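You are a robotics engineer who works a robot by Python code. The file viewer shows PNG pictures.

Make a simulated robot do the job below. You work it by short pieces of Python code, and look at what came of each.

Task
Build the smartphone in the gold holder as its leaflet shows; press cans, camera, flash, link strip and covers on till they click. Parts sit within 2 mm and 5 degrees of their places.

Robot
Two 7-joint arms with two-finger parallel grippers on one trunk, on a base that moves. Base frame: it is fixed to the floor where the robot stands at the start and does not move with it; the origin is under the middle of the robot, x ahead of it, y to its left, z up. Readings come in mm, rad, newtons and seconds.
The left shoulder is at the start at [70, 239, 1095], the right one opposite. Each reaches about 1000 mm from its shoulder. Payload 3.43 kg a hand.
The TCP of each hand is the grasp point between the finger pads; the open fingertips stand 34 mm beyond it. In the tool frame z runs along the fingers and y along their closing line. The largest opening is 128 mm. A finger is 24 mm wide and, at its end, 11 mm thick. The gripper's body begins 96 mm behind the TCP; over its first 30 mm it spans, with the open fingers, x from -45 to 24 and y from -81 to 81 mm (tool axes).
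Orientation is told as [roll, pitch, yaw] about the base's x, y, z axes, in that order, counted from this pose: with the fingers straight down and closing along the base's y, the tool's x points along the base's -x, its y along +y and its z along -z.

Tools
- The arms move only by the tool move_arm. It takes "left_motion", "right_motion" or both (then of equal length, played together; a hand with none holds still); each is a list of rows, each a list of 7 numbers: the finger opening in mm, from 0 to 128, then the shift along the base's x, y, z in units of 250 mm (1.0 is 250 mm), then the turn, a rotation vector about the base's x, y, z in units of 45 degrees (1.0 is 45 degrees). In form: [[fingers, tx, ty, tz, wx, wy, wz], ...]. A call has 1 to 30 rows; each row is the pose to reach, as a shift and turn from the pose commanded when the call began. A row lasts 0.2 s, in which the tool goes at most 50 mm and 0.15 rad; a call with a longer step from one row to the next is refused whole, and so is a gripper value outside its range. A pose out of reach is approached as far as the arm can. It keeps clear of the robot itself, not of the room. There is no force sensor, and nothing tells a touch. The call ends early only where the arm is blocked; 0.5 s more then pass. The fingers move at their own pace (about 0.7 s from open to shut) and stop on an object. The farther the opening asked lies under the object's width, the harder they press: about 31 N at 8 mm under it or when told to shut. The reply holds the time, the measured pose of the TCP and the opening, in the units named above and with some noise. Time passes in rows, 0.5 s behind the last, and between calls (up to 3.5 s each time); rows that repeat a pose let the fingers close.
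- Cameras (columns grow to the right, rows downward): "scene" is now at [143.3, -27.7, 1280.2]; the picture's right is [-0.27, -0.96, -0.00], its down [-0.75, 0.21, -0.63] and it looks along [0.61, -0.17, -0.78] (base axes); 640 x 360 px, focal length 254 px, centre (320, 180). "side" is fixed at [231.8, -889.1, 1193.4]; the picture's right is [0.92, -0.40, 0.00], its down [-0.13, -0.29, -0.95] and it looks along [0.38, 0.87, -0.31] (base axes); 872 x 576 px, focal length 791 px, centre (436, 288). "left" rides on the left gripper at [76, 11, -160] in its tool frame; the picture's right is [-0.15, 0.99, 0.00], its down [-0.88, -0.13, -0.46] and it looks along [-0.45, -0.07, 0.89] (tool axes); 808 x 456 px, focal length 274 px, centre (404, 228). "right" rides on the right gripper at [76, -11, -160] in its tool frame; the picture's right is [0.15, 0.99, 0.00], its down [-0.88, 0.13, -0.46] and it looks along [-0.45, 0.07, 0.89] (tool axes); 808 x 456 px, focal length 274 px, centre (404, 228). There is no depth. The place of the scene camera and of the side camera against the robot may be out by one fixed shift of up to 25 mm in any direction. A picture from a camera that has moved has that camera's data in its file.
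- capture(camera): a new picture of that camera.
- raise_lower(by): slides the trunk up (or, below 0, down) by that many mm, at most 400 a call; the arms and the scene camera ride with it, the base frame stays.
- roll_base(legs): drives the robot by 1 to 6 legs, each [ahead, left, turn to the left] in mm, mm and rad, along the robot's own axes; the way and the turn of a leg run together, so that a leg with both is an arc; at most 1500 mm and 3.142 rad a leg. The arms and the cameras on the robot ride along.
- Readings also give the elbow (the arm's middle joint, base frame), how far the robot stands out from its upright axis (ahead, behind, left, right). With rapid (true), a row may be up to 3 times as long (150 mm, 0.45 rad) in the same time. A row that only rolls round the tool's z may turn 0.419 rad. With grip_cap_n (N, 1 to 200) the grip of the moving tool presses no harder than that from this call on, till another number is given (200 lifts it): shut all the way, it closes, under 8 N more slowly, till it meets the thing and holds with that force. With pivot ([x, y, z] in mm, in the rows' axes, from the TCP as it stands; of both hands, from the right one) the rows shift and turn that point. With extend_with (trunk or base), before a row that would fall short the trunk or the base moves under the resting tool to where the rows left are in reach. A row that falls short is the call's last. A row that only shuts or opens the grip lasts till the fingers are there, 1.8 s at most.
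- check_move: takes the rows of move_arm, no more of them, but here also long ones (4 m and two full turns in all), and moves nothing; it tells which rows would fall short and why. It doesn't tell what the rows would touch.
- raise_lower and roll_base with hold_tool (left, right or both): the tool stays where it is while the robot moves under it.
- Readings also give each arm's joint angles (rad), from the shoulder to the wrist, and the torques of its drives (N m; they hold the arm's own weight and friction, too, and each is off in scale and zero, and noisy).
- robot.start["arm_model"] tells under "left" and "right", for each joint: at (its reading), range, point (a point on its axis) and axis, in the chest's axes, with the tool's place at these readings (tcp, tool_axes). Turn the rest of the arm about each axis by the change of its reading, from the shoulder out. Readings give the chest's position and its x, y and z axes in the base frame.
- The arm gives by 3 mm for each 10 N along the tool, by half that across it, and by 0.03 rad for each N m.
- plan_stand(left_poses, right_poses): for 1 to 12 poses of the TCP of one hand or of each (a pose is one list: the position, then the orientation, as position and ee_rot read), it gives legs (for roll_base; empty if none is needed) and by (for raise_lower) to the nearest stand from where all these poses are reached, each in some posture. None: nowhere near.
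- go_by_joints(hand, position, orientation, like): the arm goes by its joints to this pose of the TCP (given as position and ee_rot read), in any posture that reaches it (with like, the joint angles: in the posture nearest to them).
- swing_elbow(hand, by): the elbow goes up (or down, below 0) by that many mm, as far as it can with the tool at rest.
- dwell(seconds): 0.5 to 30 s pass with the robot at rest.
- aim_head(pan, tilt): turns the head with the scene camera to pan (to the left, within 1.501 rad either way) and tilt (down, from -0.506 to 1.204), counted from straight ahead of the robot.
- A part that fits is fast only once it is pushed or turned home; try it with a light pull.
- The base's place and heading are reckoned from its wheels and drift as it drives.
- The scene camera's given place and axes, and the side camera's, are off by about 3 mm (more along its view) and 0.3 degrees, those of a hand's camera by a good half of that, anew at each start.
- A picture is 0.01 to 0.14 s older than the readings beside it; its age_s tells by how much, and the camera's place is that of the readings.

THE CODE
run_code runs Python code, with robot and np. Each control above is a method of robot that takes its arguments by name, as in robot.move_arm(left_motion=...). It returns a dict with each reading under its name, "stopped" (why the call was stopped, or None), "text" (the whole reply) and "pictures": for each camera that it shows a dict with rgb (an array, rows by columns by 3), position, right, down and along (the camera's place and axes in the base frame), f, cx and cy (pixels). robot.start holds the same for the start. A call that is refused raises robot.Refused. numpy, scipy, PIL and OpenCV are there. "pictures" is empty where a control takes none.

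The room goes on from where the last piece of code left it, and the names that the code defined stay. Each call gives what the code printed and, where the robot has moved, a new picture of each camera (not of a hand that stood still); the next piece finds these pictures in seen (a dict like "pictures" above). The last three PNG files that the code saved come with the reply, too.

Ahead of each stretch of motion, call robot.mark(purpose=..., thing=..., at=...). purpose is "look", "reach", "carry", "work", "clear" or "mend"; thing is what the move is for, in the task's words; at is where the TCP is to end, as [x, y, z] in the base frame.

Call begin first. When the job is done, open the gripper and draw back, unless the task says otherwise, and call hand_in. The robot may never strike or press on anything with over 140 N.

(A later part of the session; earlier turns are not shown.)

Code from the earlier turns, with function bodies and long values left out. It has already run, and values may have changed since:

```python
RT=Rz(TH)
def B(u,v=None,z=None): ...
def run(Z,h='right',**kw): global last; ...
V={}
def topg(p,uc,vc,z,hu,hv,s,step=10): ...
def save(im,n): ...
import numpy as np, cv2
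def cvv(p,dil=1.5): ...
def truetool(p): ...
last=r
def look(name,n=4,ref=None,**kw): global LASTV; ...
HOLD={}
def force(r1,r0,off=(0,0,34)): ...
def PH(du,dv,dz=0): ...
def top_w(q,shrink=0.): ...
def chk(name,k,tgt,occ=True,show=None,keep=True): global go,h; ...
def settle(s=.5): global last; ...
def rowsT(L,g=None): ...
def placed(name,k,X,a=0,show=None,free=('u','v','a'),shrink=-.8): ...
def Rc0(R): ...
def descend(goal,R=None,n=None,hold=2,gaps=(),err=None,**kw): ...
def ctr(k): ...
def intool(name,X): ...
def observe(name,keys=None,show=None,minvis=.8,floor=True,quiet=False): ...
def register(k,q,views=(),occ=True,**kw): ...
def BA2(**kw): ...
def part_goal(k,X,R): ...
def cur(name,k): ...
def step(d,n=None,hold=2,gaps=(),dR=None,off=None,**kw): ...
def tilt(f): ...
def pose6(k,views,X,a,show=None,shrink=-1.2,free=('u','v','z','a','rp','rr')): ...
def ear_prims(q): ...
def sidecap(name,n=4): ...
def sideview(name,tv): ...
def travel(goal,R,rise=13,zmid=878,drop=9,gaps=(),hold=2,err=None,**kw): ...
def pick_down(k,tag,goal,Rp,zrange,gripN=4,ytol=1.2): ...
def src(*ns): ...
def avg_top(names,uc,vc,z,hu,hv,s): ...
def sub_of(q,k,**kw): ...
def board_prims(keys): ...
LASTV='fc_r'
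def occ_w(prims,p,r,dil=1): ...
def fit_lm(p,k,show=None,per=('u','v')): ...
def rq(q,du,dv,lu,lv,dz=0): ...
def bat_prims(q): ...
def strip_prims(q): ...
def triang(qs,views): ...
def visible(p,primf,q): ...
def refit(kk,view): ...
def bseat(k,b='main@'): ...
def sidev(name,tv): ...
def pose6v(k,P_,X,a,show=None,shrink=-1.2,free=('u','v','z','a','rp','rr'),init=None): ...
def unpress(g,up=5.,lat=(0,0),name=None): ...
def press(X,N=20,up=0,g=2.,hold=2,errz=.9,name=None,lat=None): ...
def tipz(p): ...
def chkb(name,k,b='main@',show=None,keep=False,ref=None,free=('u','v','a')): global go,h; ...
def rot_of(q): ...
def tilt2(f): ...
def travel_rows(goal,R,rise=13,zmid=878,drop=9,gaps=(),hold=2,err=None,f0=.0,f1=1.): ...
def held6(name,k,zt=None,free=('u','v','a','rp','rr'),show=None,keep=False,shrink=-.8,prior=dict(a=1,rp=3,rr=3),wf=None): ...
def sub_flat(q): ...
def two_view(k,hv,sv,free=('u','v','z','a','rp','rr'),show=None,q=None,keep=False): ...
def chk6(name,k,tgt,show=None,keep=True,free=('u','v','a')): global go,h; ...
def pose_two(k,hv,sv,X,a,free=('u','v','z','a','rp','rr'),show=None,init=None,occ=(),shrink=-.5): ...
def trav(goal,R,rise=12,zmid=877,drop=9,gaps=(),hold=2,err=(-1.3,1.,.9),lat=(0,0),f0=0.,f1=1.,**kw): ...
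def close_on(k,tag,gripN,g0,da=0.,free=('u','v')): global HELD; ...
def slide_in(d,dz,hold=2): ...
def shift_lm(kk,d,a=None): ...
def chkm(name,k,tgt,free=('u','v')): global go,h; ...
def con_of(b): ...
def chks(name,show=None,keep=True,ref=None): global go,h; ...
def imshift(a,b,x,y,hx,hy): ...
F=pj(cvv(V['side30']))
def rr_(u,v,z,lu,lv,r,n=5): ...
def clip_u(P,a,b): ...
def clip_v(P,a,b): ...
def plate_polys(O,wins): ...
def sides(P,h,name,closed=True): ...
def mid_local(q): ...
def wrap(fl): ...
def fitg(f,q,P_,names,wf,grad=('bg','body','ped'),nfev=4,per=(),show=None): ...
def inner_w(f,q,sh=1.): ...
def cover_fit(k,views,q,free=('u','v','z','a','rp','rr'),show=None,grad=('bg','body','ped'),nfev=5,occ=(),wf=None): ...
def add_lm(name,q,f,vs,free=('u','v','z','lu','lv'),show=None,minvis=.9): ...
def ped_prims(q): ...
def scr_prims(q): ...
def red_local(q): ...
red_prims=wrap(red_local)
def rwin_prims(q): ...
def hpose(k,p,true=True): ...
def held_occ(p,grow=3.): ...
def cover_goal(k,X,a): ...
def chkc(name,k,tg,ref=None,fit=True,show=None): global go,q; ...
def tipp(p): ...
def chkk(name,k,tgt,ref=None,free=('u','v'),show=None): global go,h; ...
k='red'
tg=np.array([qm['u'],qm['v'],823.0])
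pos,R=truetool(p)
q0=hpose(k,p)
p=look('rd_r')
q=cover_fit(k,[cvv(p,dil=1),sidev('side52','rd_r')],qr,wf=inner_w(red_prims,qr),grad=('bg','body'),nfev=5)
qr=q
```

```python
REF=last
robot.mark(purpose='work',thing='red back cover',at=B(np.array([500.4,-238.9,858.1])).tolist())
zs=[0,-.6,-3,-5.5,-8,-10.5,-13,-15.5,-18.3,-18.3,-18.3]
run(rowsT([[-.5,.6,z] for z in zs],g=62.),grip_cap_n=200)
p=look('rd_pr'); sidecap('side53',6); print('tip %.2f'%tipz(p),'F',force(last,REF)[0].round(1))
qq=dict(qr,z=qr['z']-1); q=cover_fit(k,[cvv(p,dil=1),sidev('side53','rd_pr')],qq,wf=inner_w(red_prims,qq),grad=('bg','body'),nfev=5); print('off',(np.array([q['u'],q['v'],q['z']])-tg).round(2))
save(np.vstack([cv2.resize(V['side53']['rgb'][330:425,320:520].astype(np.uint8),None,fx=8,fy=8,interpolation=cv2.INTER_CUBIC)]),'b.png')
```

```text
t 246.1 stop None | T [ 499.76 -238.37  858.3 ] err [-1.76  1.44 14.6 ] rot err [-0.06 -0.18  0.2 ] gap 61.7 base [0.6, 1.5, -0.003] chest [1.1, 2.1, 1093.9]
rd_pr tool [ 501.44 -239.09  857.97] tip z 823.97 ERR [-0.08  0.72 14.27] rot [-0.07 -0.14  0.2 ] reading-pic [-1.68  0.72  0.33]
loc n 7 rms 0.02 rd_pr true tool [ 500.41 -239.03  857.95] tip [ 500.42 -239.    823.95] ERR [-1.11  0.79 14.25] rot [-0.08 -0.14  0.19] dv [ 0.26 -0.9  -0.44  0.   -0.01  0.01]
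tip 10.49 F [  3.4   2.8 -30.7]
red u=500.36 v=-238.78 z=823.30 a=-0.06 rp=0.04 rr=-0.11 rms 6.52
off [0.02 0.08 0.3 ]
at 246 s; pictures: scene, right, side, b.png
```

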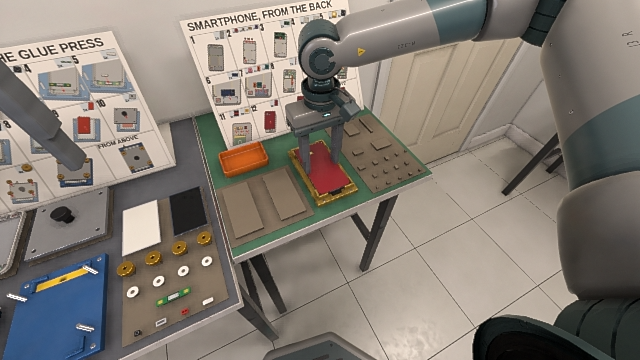

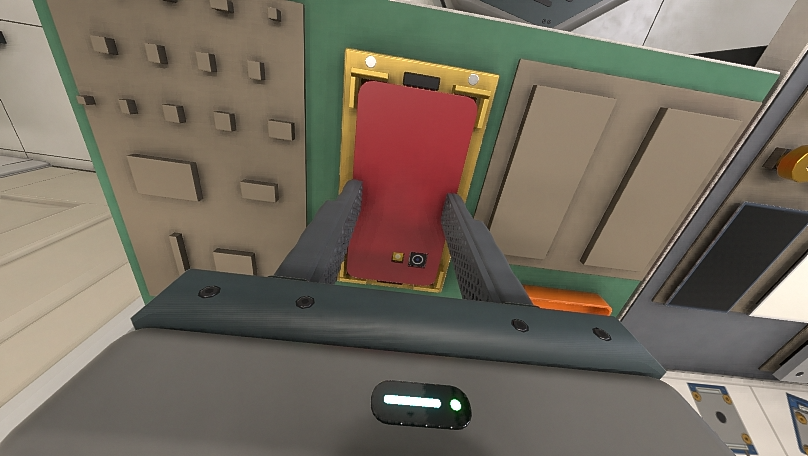

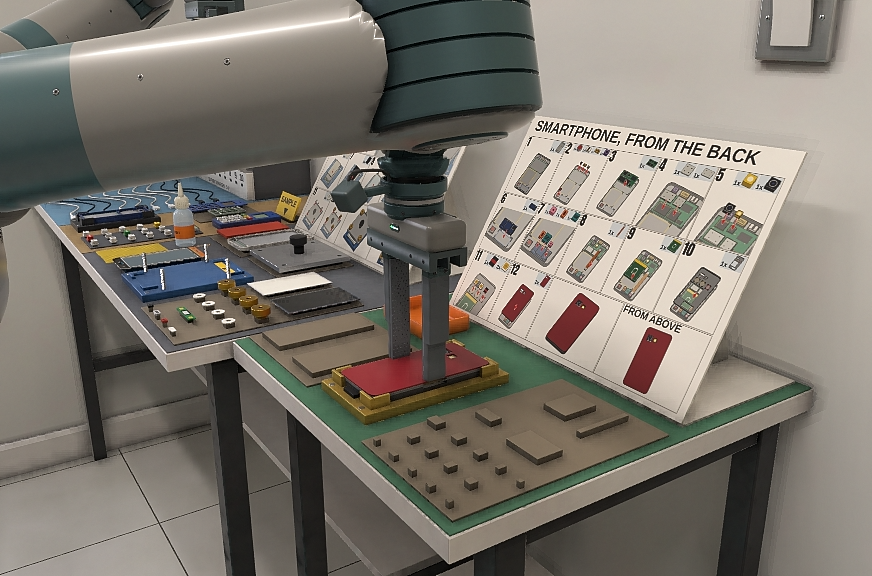

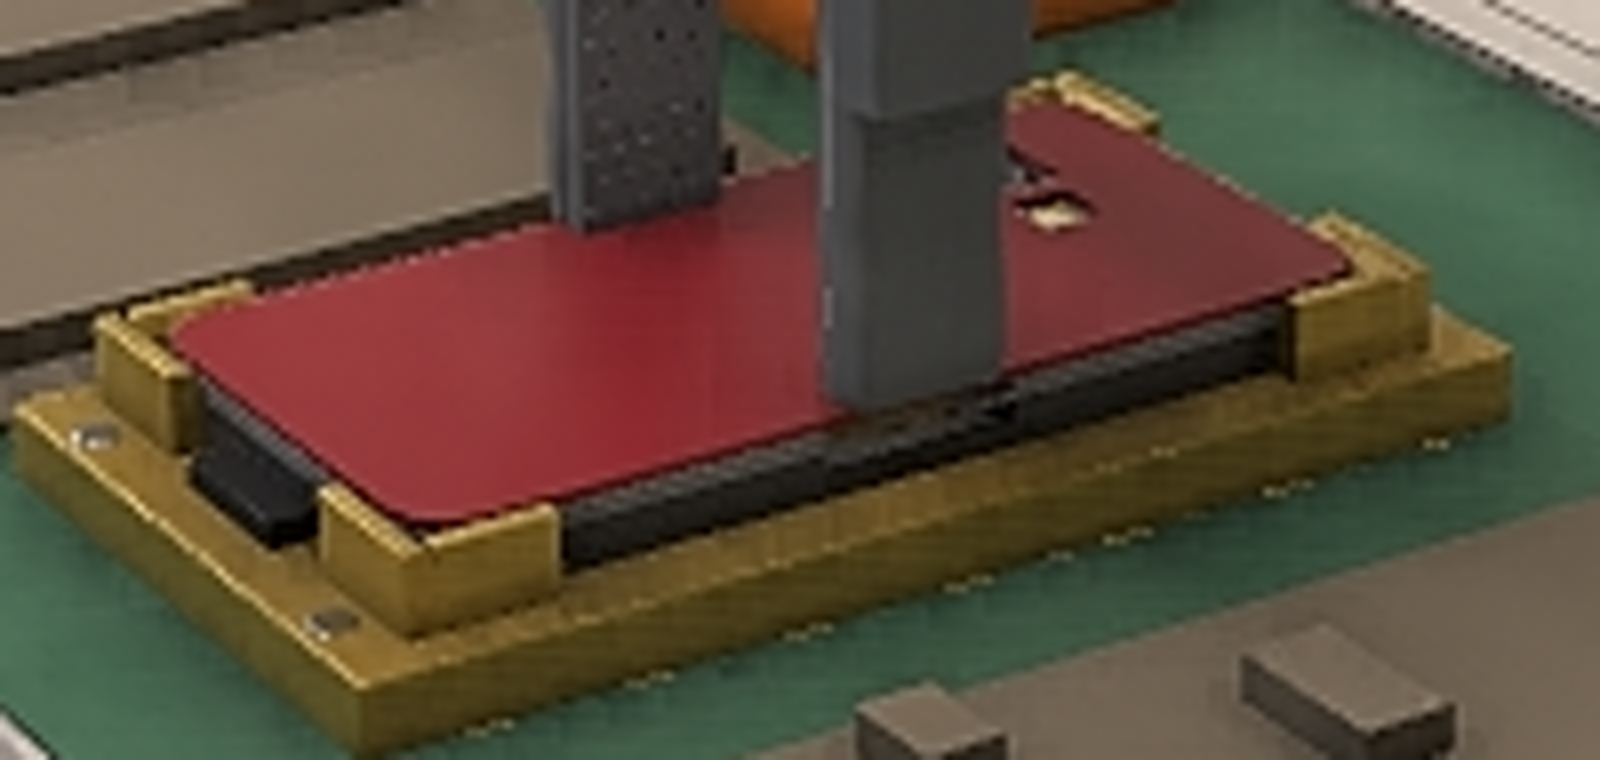

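```python
robot.mark(purpose='clear',thing='red back cover',at=B(np.array([500.4,-238.9,861.5])).tolist())
Z=rowsT([[0,0,4.5],[0,0,10],[0,0,15],[0,0,17.3],[0,0,17.5]]); Z[4,0]=83.; run(Z)
p=look('rd_u'); sidecap('side54',6); print('tip %.2f'%tipz(p))
qq=dict(q,z=q['z']+.5); q=cover_fit(k,[cvv(p,dil=1),sidev('side54','rd_u')],qq,wf=inner_w(red_prims,qq),grad=('bg','body'),nfev=6); print('off',(np.array([q['u'],q['v'],q['z']])-tg).round(2)); qu=q
for nm,d in [('nearL',[-45,39,0]),('nearR',[-45,-39,0]),('farR',[45,-39,0]),('far',[77,0,0]),('near',[-77,0,0])]:
    x,y=np.round(F(np.array([tg+d]))[0]).astype(int)
    print(nm,x,y,[imshift(V[m]['rgb'],V['side54']['rgb'],x,y,4,3) for m in ['side52','side53']])
save(np.vstack([cv2.resize(V[n]['rgb'][330:425,320:520].astype(np.uint8),None,fx=8,fy=8,interpolation=cv2.INTER_CUBIC) for n in ['side52','side54']]),'b.png')
```

```text
t 247.5 stop None | T [ 499.71 -238.06  861.9 ] err [-1.8   1.75  0.7 ] rot err [-0.46 -0.18  0.2 ] gap 82.4 base [0.6, 1.5, -0.003] chest [4.3, 0.2, 1095.2]
rd_u tool [ 500.19 -238.9   862.81] tip z 828.81 ERR [-1.32  0.91  1.61] rot [-0.22 -0.19  0.18] reading-pic [-0.48  0.84 -0.91]
loc n 7 rms 0.03 rd_u true tool [ 500.47 -238.38  862.12] tip [ 500.5  -238.45  828.12] ERR [-1.05  1.43  0.92] rot [-0.23 -0.18  0.17] dv [ 0.48  0.04  0.77  0.02 -0.    0.01]
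tip 14.67
red u=500.42 v=-238.71 z=823.55 a=-0.07 rp=-0.05 rr=0.00 rms 6.52
off [0.08 0.15 0.55]
nearL 364 364 [(array([-0.05,  0.92]), 8.5), (array([ 0.09, -0.13]), 7.7)]
nearR 399 390 [(array([-0.18,  0.23]), 13.6), (array([-0.22, -0.08]), 4.0)]
farR 469 370 [(array([-0.14,  0.45]), 11.4), (array([-0.39,  0.04]), 4.0)]
far 472 352 [(array([0.07, 1.07]), 2.6), (array([0.29, 0.07]), 5.9)]
near 355 384 [(array([-0.17,  0.54]), 12.9), (array([ 0.02, -0.06]), 5.0)]
at 248 s; pictures: scene, right, side, b.png
```

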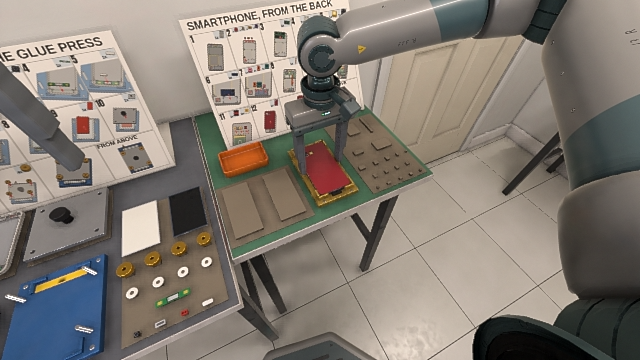

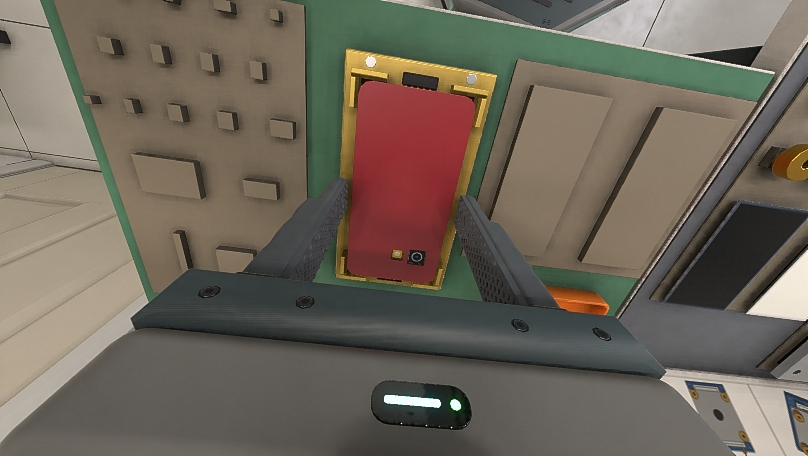

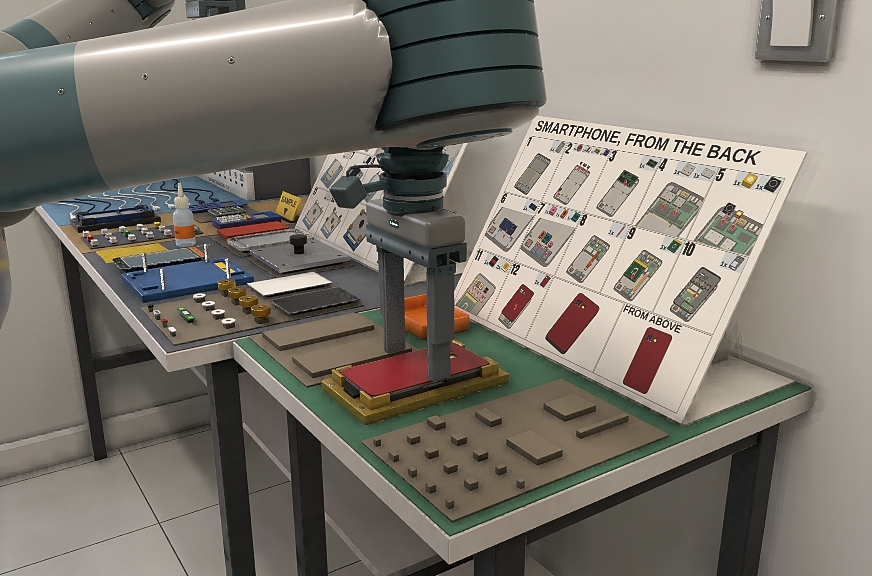

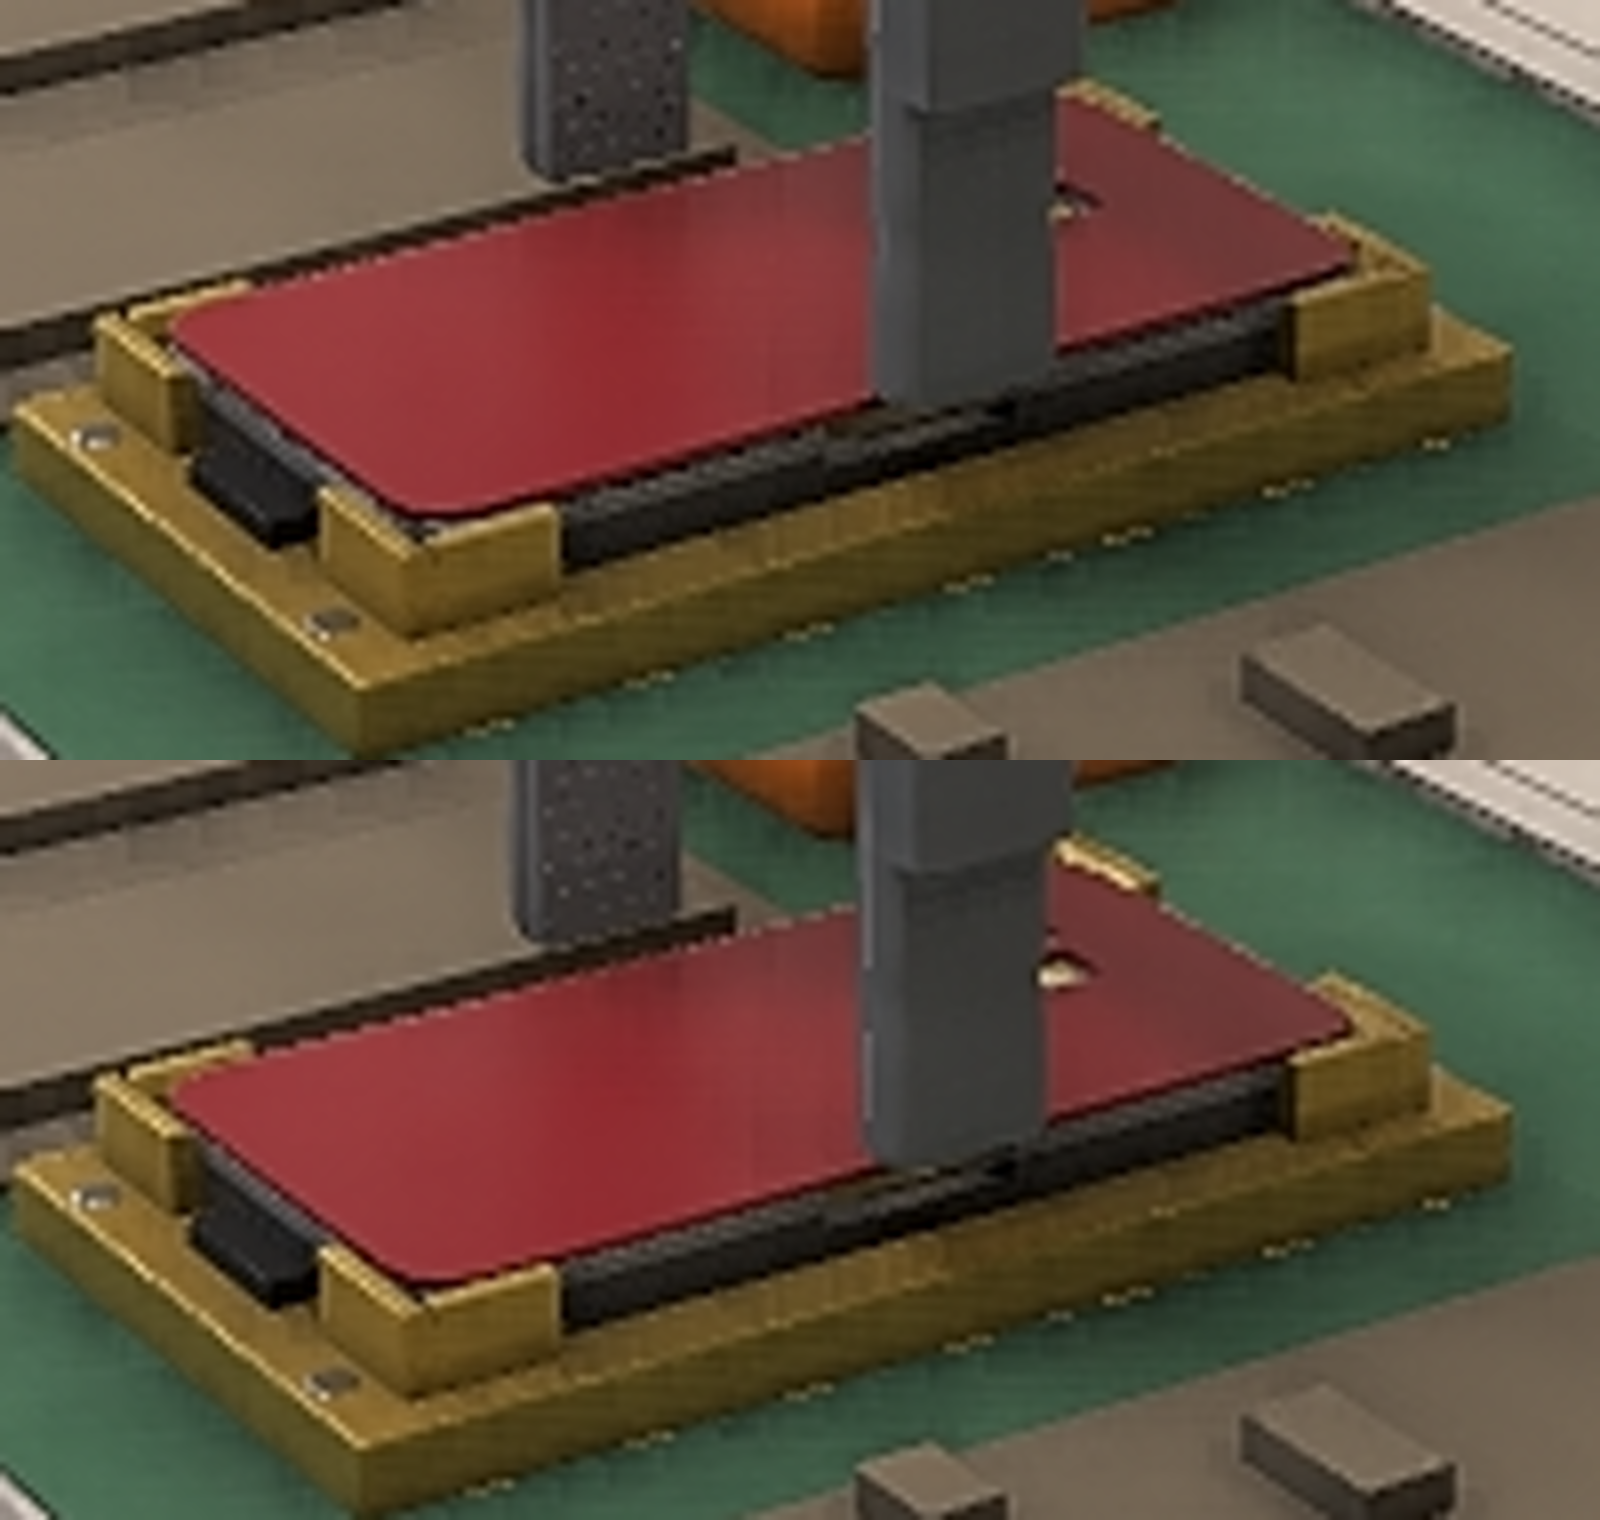

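```python
robot.mark(purpose='work',thing='red back cover',at=B(np.array([500.4,-238.8,856.5])).tolist())
Z=rowsT([[0,-.3,-3.2],[0,-.3,-6.3],[0,-.3,-6.3],[0,-.3,-6.3]]); Z[3,0]=70.; run(Z,grip_cap_n=5)
p=look('rd_t0'); REF=last; print('cover top in tool',intool('rd_t0',np.array([qu['u'],qu['v'],qu['z']])).round(2),'gap',last['right_finger_gap'])
sidecap('side55',6)
g_=intool('rd_t0',np.array([qu['u'],qu['v'],qu['z']]))
if 31.3<g_[2]<33.3 and last['right_finger_gap']>75:
    run(rowsT([[0,0,1.],[0,0,2.],[0,0,2.]]))
    p=look('rd_t1'); sidecap('side56',6); print('F',force(last,REF)[0].round(1),'gap',last['right_finger_gap'])
    q=cover_fit(k,[cvv(p,dil=1),sidev('side56','rd_t1')],qu,wf=inner_w(red_prims,qu),grad=('bg','body'),nfev=6)
    for nm,d in [('nearL',[-45,39,0]),('nearR',[-45,-39,0]),('farR',[45,-39,0]),('far',[77,0,0]),('near',[-77,0,0]),('frame',[-45,-39,-9])]:
        x,y=np.round(F(np.array([tg+d]))[0]).astype(int)
        print(nm,x,y,[imshift(V[m]['rgb'],V['side56']['rgb'],x,y,4,3) for m in ['side54']])
    save(np.vstack([cv2.resize(V[n]['rgb'][330:425,320:520].astype(np.uint8),None,fx=8,fy=8,interpolation=cv2.INTER_CUBIC) for n in ['side55','side56']]),'b.png')
```

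```text
t 249.2 stop None | T [ 500.52 -239.22  854.8 ] err [-0.99  0.9  -0.1 ] rot err [-0.34 -0.12  0.2 ] gap 77.6 base [0.6, 1.5, -0.003] chest [3.8, 0.1, 1092.1]
rd_t0 tool [ 499.   -236.96  855.65] tip z 821.65 ERR [-2.51  3.15  0.75] rot [-0.29 -0.16  0.25] reading-pic [ 1.52 -2.26 -0.85]
loc n 7 rms 0.03 rd_t0 true tool [ 500.3  -238.81  855.39] tip [ 500.33 -238.93  821.39] ERR [-1.21  1.3   0.49] rot [-0.31 -0.17  0.2 ] dv [-1.88  0.76  0.7  -0.01 -0.05  0.04]
cover top in tool [-0.09  0.21 31.84] gap 77.6
t 250.3 stop None | T [ 500.52 -238.1   857.3 ] err [-1.    2.01  0.4 ] rot err [-0.34 -0.12  0.2 ] gap 77.6 base [0.6, 1.5, -0.003] chest [3.6, -0.0, 1092.2]
rd_t1 tool [ 501.2  -238.33  858.56] tip z 824.56 ERR [-0.32  1.78  1.66] rot [-0.22 -0.08  0.15] reading-pic [-0.68  0.24 -1.26]
loc n 7 rms 0.02 rd_t1 true tool [ 500.04 -239.2   857.86] tip [ 500.01 -239.31  823.86] ERR [-1.47  0.91  0.96] rot [-0.3  -0.06  0.17] dv [-0.49 -1.37  0.05  0.03 -0.06 -0.05]
F [ 0.3  0.7 -1.4] gap 77.6
red u=500.06 v=-239.15 z=825.64 a=-0.08 rp=-0.09 rr=-0.53 rms 5.52
nearL 364 364 [(array([-3.71, -0.58]), 23.7)]
nearR 399 390 [(array([-0.3, -0.4]), 22.5)]
farR 469 370 [(array([-0.5 , -0.46]), 19.2)]
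far 472 352 [(array([ 1.5 , -0.99]), 7.3)]
near 355 384 [(array([ 0.69, -0.69]), 16.0)]
frame 400 397 [(array([-0.01,  0.05]), 2.6)]
at 250 s; pictures: scene, right, side, b.png
```

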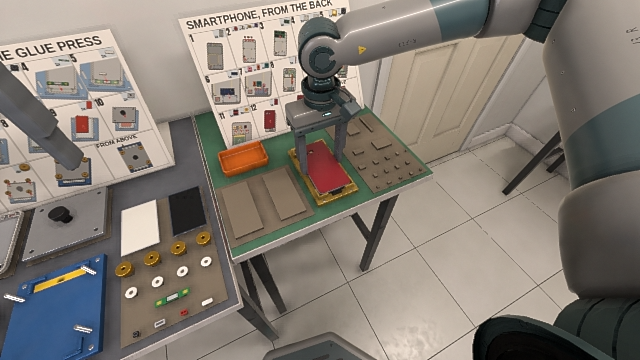

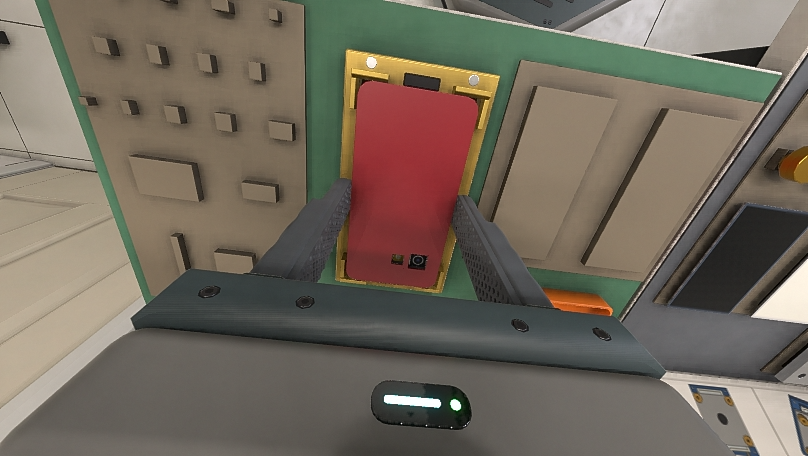

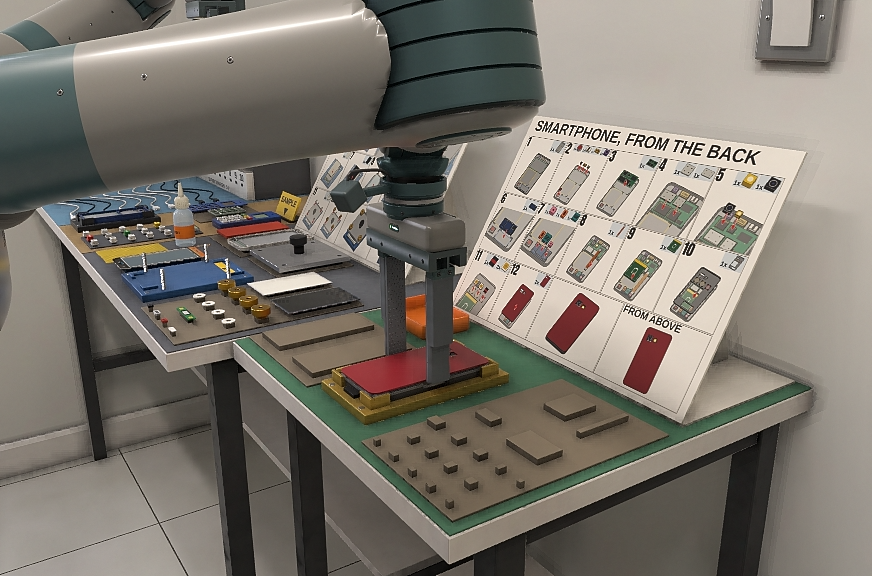

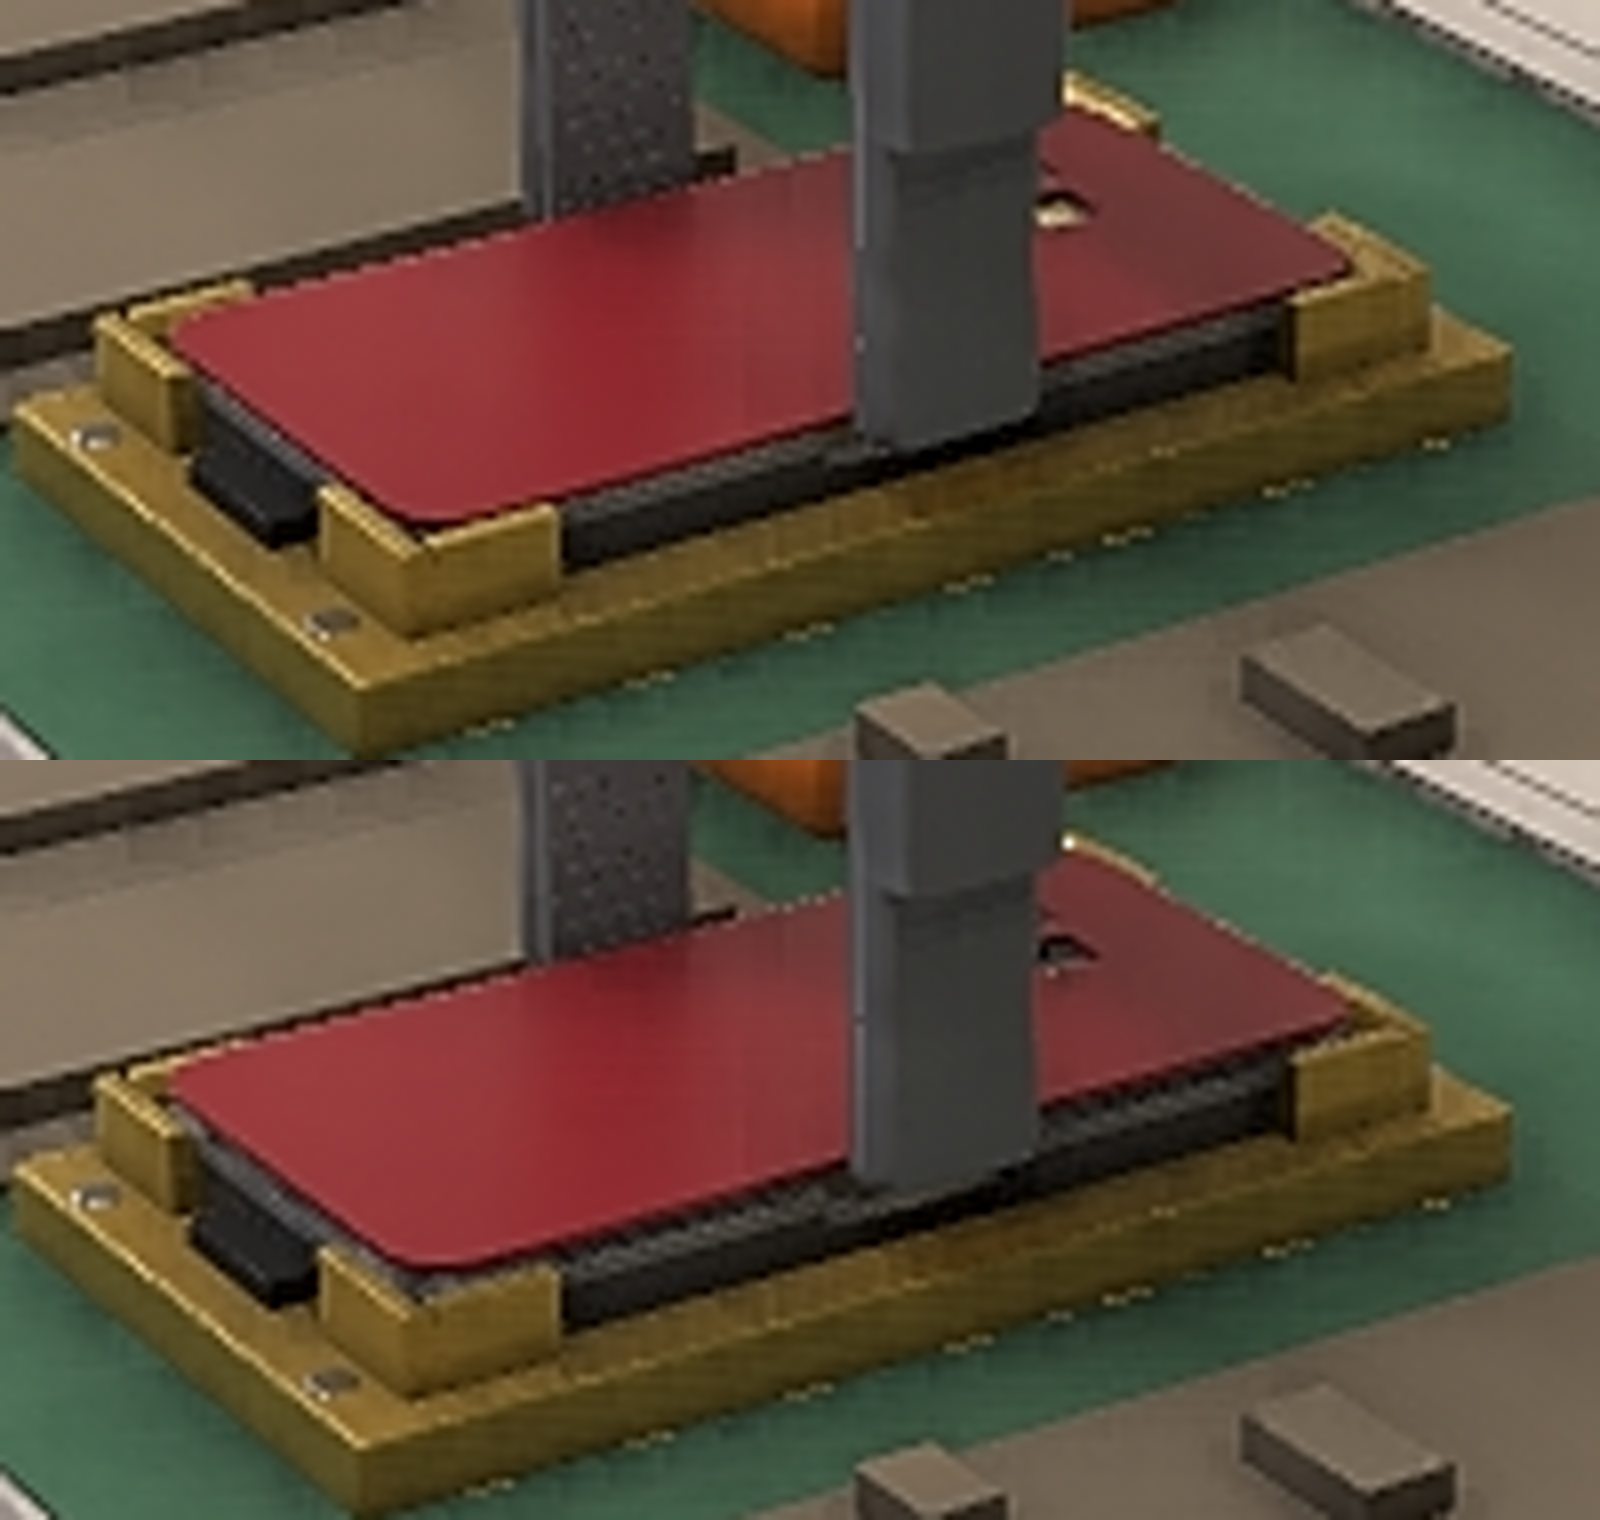

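```python
pos,R=truetool(V['rd_t1']); HOLD[k]=dict(off=(B(np.array([q['u'],q['v'],q['z']]))-pos)@R,Rr=R.T@RT@rot_of(dict(a=q['a'],rp=q['rp'],rr=-.3)),da=0.); HELD='red'; print(HOLD[k]['off'].round(2))
tg=np.array([500.38,-238.8,823.45])
robot.mark(purpose='mend',thing='red back cover',at=B(np.array([500.35,-238.85,857.3])).tolist())
L=[[0,0,4],[0,0,11],[.1,.1,17],[.2,.2,19],[.3,.25,16],[.3,.25,9],[.3,.25,3.5],[.3,.25,.3],[.3,.25,-.3],[.3,.25,-.3]]
run(rowsT(L,g=0.),grip_cap_n=8)
p=chkc('rd_p4',k,tg,fit=False); sidecap('side57')
q0=hpose(k,p); q=cover_fit(k,[cvv(p,dil=1),sidev('side57','rd_p4')],q0,wf=inner_w(red_prims,q0),grad=('bg','body'),nfev=5)
```

```text
[-0.05  0.16 32.21]
t 252.3 stop None | T [ 500.6  -237.61  857.2 ] err [-1.21  2.26  0.6 ] rot err [-0.46 -0.06  0.03] gap 77.3 base [0.6, 1.5, -0.003] chest [3.6, -0.0, 1092.1]
rd_p4 tool [ 499.5  -238.9   857.45] tip z 823.45 ERR [-2.31  0.96  0.85] rot [-0.26  0.    0.09] reading-pic [ 1.1   1.29 -0.25]
loc n 7 rms 0.03 rd_p4 true tool [ 500.15 -238.74  857.78] tip [ 500.1  -238.86  823.78] ERR [-1.66  1.12  1.18] rot [-0.32 -0.04  0.2 ] dv [ 0.08  0.64 -0.   -0.03 -0.   -0.12]
expected u=500.16 v=-238.70 z=825.57 a=-0.06 rp=-0.06 rr=-0.31
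go [ 0.22 -0.1  -2.12] tip 10.33 F [ 1.4  1.2 -2.3]
red u=500.08 v=-238.69 z=825.86 a=-0.04 rp=0.12 rr=-0.09 rms 5.94
at 252 s; pictures: scene, side
```

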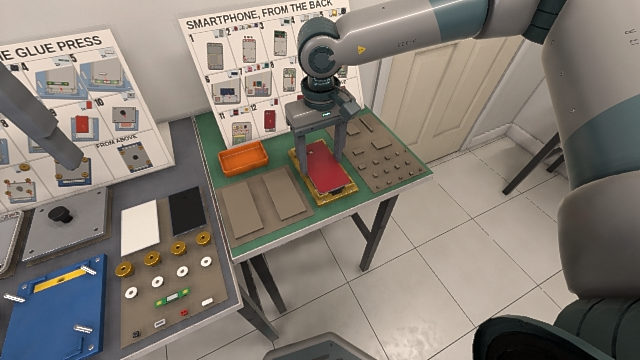

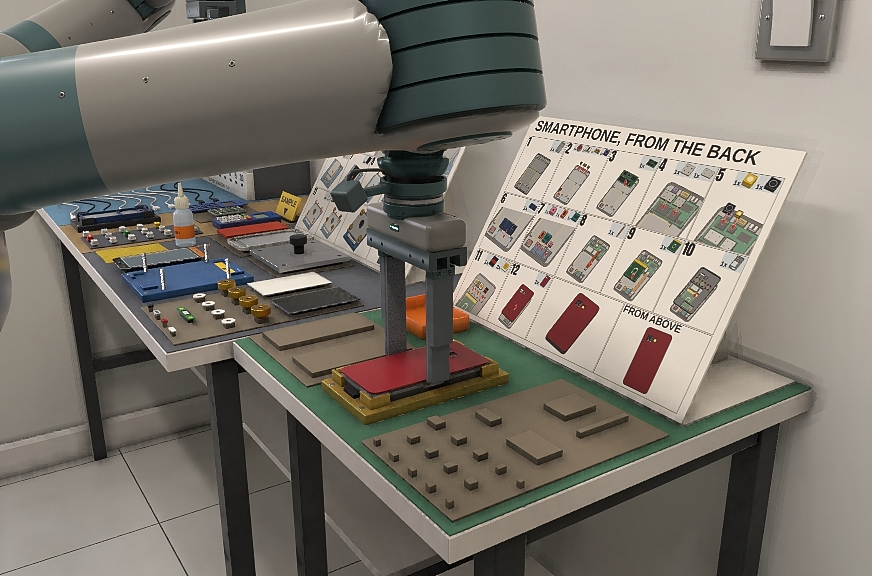

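```python
robot.mark(purpose='mend',thing='red back cover',at=B(np.array([500.35,-238.85,862.5])).tolist())
d=[.3,-.1,-1.2]; Z=rowsT([d,d,d,d,[.3,-.1,.8],[.3,-.1,5.6]]); Z[3:,0]=82.5; run(Z); HELD=None; qr=dict(q,z=824.7)
p=look('rd_r2'); sidecap('side58',6); print('tip %.2f'%tipz(p))
q=cover_fit(k,[cvv(p,dil=1),sidev('side58','rd_r2')],qr,wf=inner_w(red_prims,qr),grad=('bg','body'),nfev=5); print('off',(np.array([q['u'],q['v'],q['z']])-tg).round(2)); qr=q
save(np.vstack([cv2.resize(V['side58']['rgb'][330:425,320:520].astype(np.uint8),None,fx=8,fy=8,interpolation=cv2.INTER_CUBIC)]),'b.png')
```

```text
t 254.2 stop None | T [ 500.97 -239.6   862.7 ] err [-1.15  0.36  0.5 ] rot err [ 0.11 -0.24  0.2 ] gap 82.4 base [0.6, 1.5, -0.003] chest [3.6, -0.1, 1092.1]
rd_r2 tool [ 501.2  -239.74  863.97] tip z 829.97 ERR [-0.92  0.22  1.77] rot [ 0.12 -0.18  0.1 ] reading-pic [-0.23  0.14 -1.27]
loc n 7 rms 0.03 rd_r2 true tool [ 501.05 -239.39  863.04] tip [ 501.07 -239.19  829.04] ERR [-1.06  0.57  0.84] rot [ 0.21 -0.16  0.14] dv [ 0.05 -0.47  0.78  0.01  0.1   0.01]
tip 15.59
red u=500.52 v=-238.68 z=824.78 a=-0.08 rp=-0.09 rr=0.12 rms 6.62
off [0.14 0.12 1.33]
at 254 s; pictures: scene, right, side, b.png
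```

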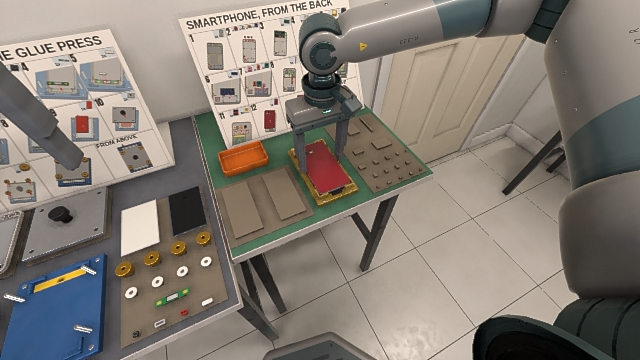

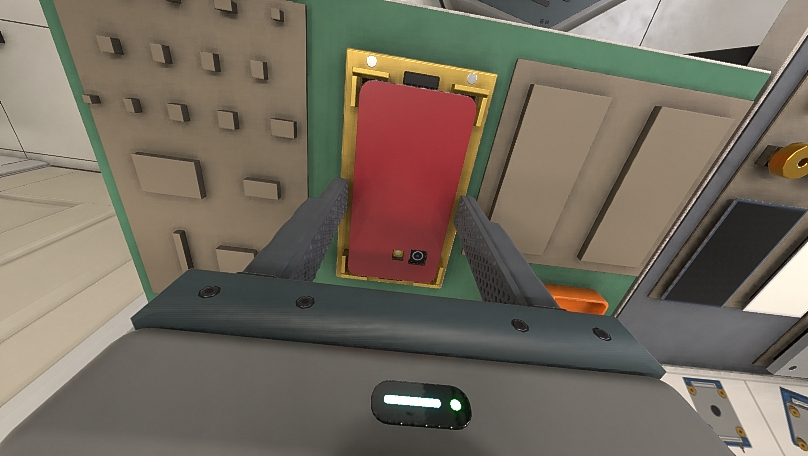

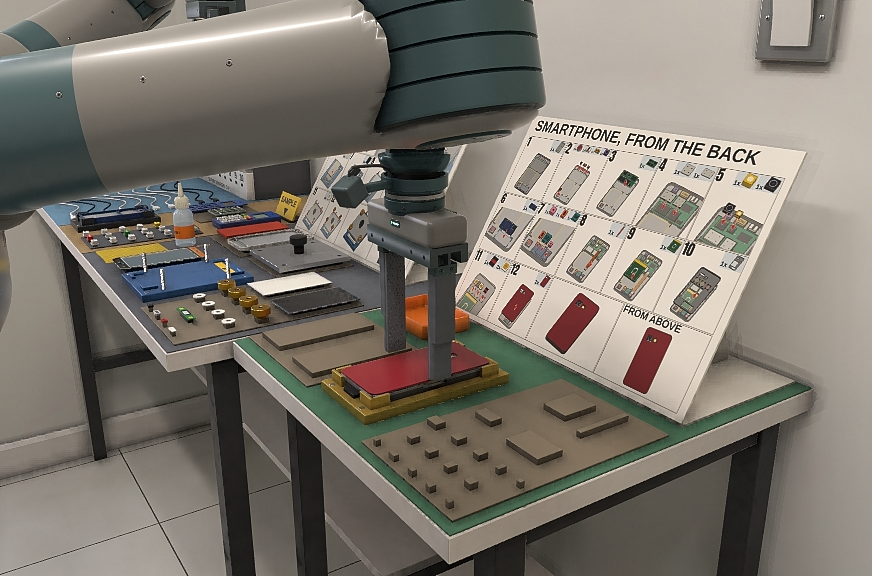

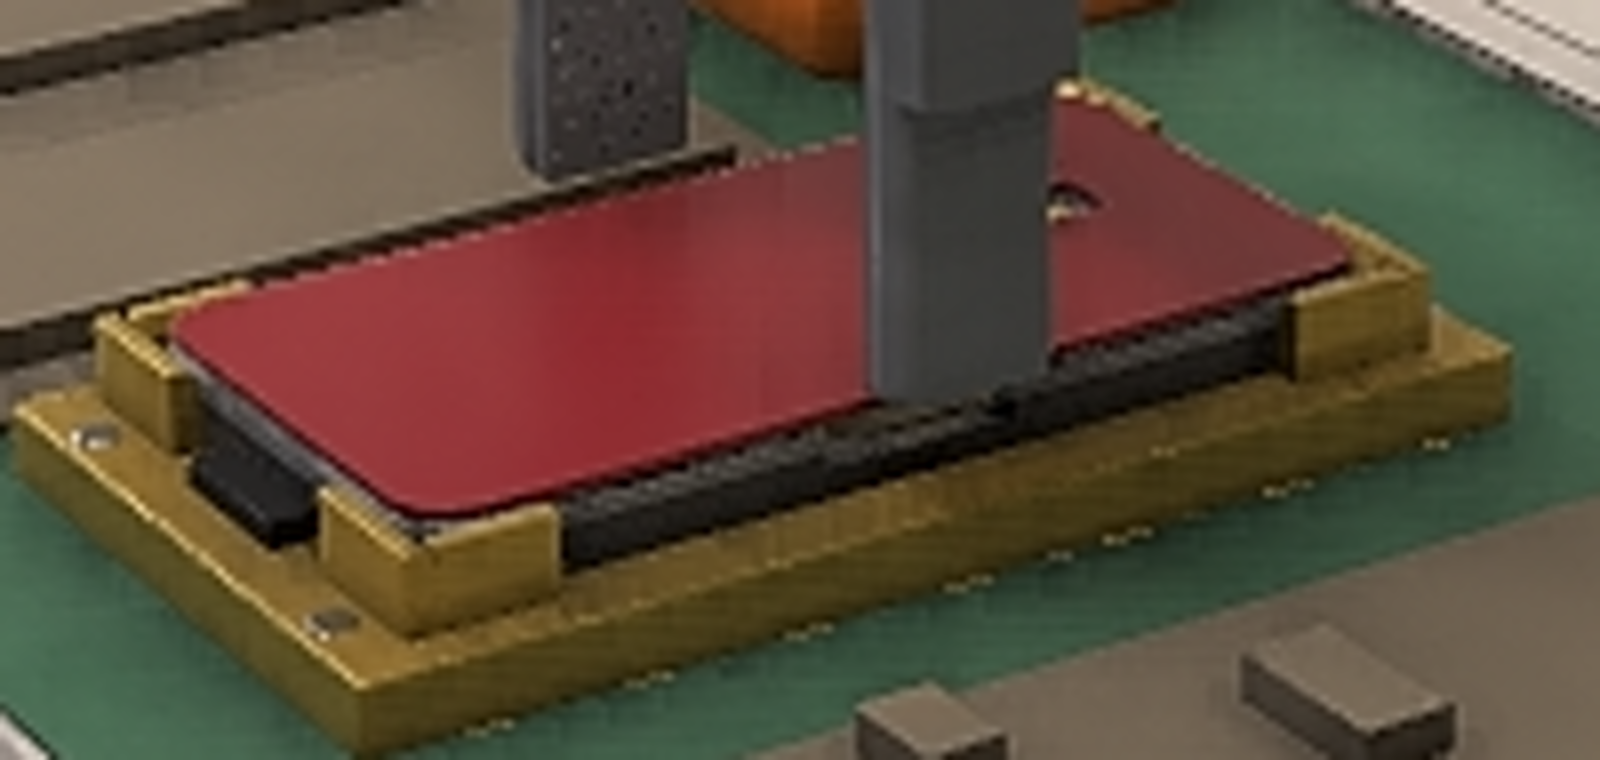

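```python
REF=last
robot.mark(purpose='work',thing='red back cover',at=B(np.array([500.4,-238.9,858.1])).tolist())
zs=[0,-.6,-3,-5.5,-8,-10.5,-13,-16,-19,-19,-19,-19]
run(rowsT([[-.5,.4,z] for z in zs],g=62.),grip_cap_n=200)
p=look('rd_pr2'); print('tip %.2f'%tipz(p),'F',force(last,REF)[0].round(1))
Z=rowsT([[0,0,4.5],[0,0,10],[0,0,15],[0,0,17.6],[0,0,17.8]]); Z[4,0]=83.; run(Z)
p=look('rd_u2'); sidecap('side59',6); print('tip %.2f'%tipz(p))
qq=dict(qr,z=824.); q=cover_fit(k,[cvv(p,dil=1),sidev('side59','rd_u2')],qq,wf=inner_w(red_prims,qq),grad=('bg','body'),nfev=6); print('off',(np.array([q['u'],q['v'],q['z']])-tg).round(2)); qu=q
save(np.vstack([cv2.resize(V[n]['rgb'][330:425,320:520].astype(np.uint8),None,fx=8,fy=8,interpolation=cv2.INTER_CUBIC) for n in ['side54','side59']]),'b.png')
```

```text
t 257.0 stop None | T [ 499.21 -237.46  856.7 ] err [-2.41  2.1  13.5 ] rot err [-0.06 -0.29  0.15] gap 62.5 base [0.6, 1.5, -0.003] chest [1.2, 0.5, 1096.3]
rd_pr2 tool [ 500.76 -238.79  858.48] tip z 824.48 ERR [-0.85  0.77 15.28] rot [-0.11 -0.38  0.19] reading-pic [-1.56  1.33 -1.78]
loc n 7 rms 0.02 rd_pr2 true tool [ 500.44 -238.56  858.  ] tip [ 500.56 -238.52  824.01] ERR [-1.18  1.   14.8 ] rot [-0.05 -0.33  0.15] dv [ 0.14 -0.37  0.29  0.03  0.04  0.06]
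tip 10.55 F [  4.1   3.4 -32.3]
t 258.3 stop None | T [ 499.83 -237.37  861.5 ] err [-1.78  2.19  0.5 ] rot err [-0.    0.11  0.2 ] gap 82.8 base [0.7, 1.6, -0.003] chest [2.9, 0.0, 1096.3]
rd_u2 tool [ 501.31 -237.3   862.08] tip z 828.08 ERR [-0.31  2.26  1.08] rot [0.02 0.09 0.12] reading-pic [-1.48 -0.07 -0.58]
loc n 7 rms 0.02 rd_u2 true tool [ 500.73 -237.74  861.78] tip [ 500.6  -237.69  827.78] ERR [-0.89  1.82  0.78] rot [-0.03  0.1   0.17] dv [-0.28 -0.66 -0.02  0.01 -0.02 -0.07]
tip 14.33
red u=500.41 v=-238.70 z=823.53 a=-0.06 rp=-0.03 rr=-0.00 rms 6.63
off [0.03 0.1  0.08]
at 258 s; pictures: scene, side, b.png
```

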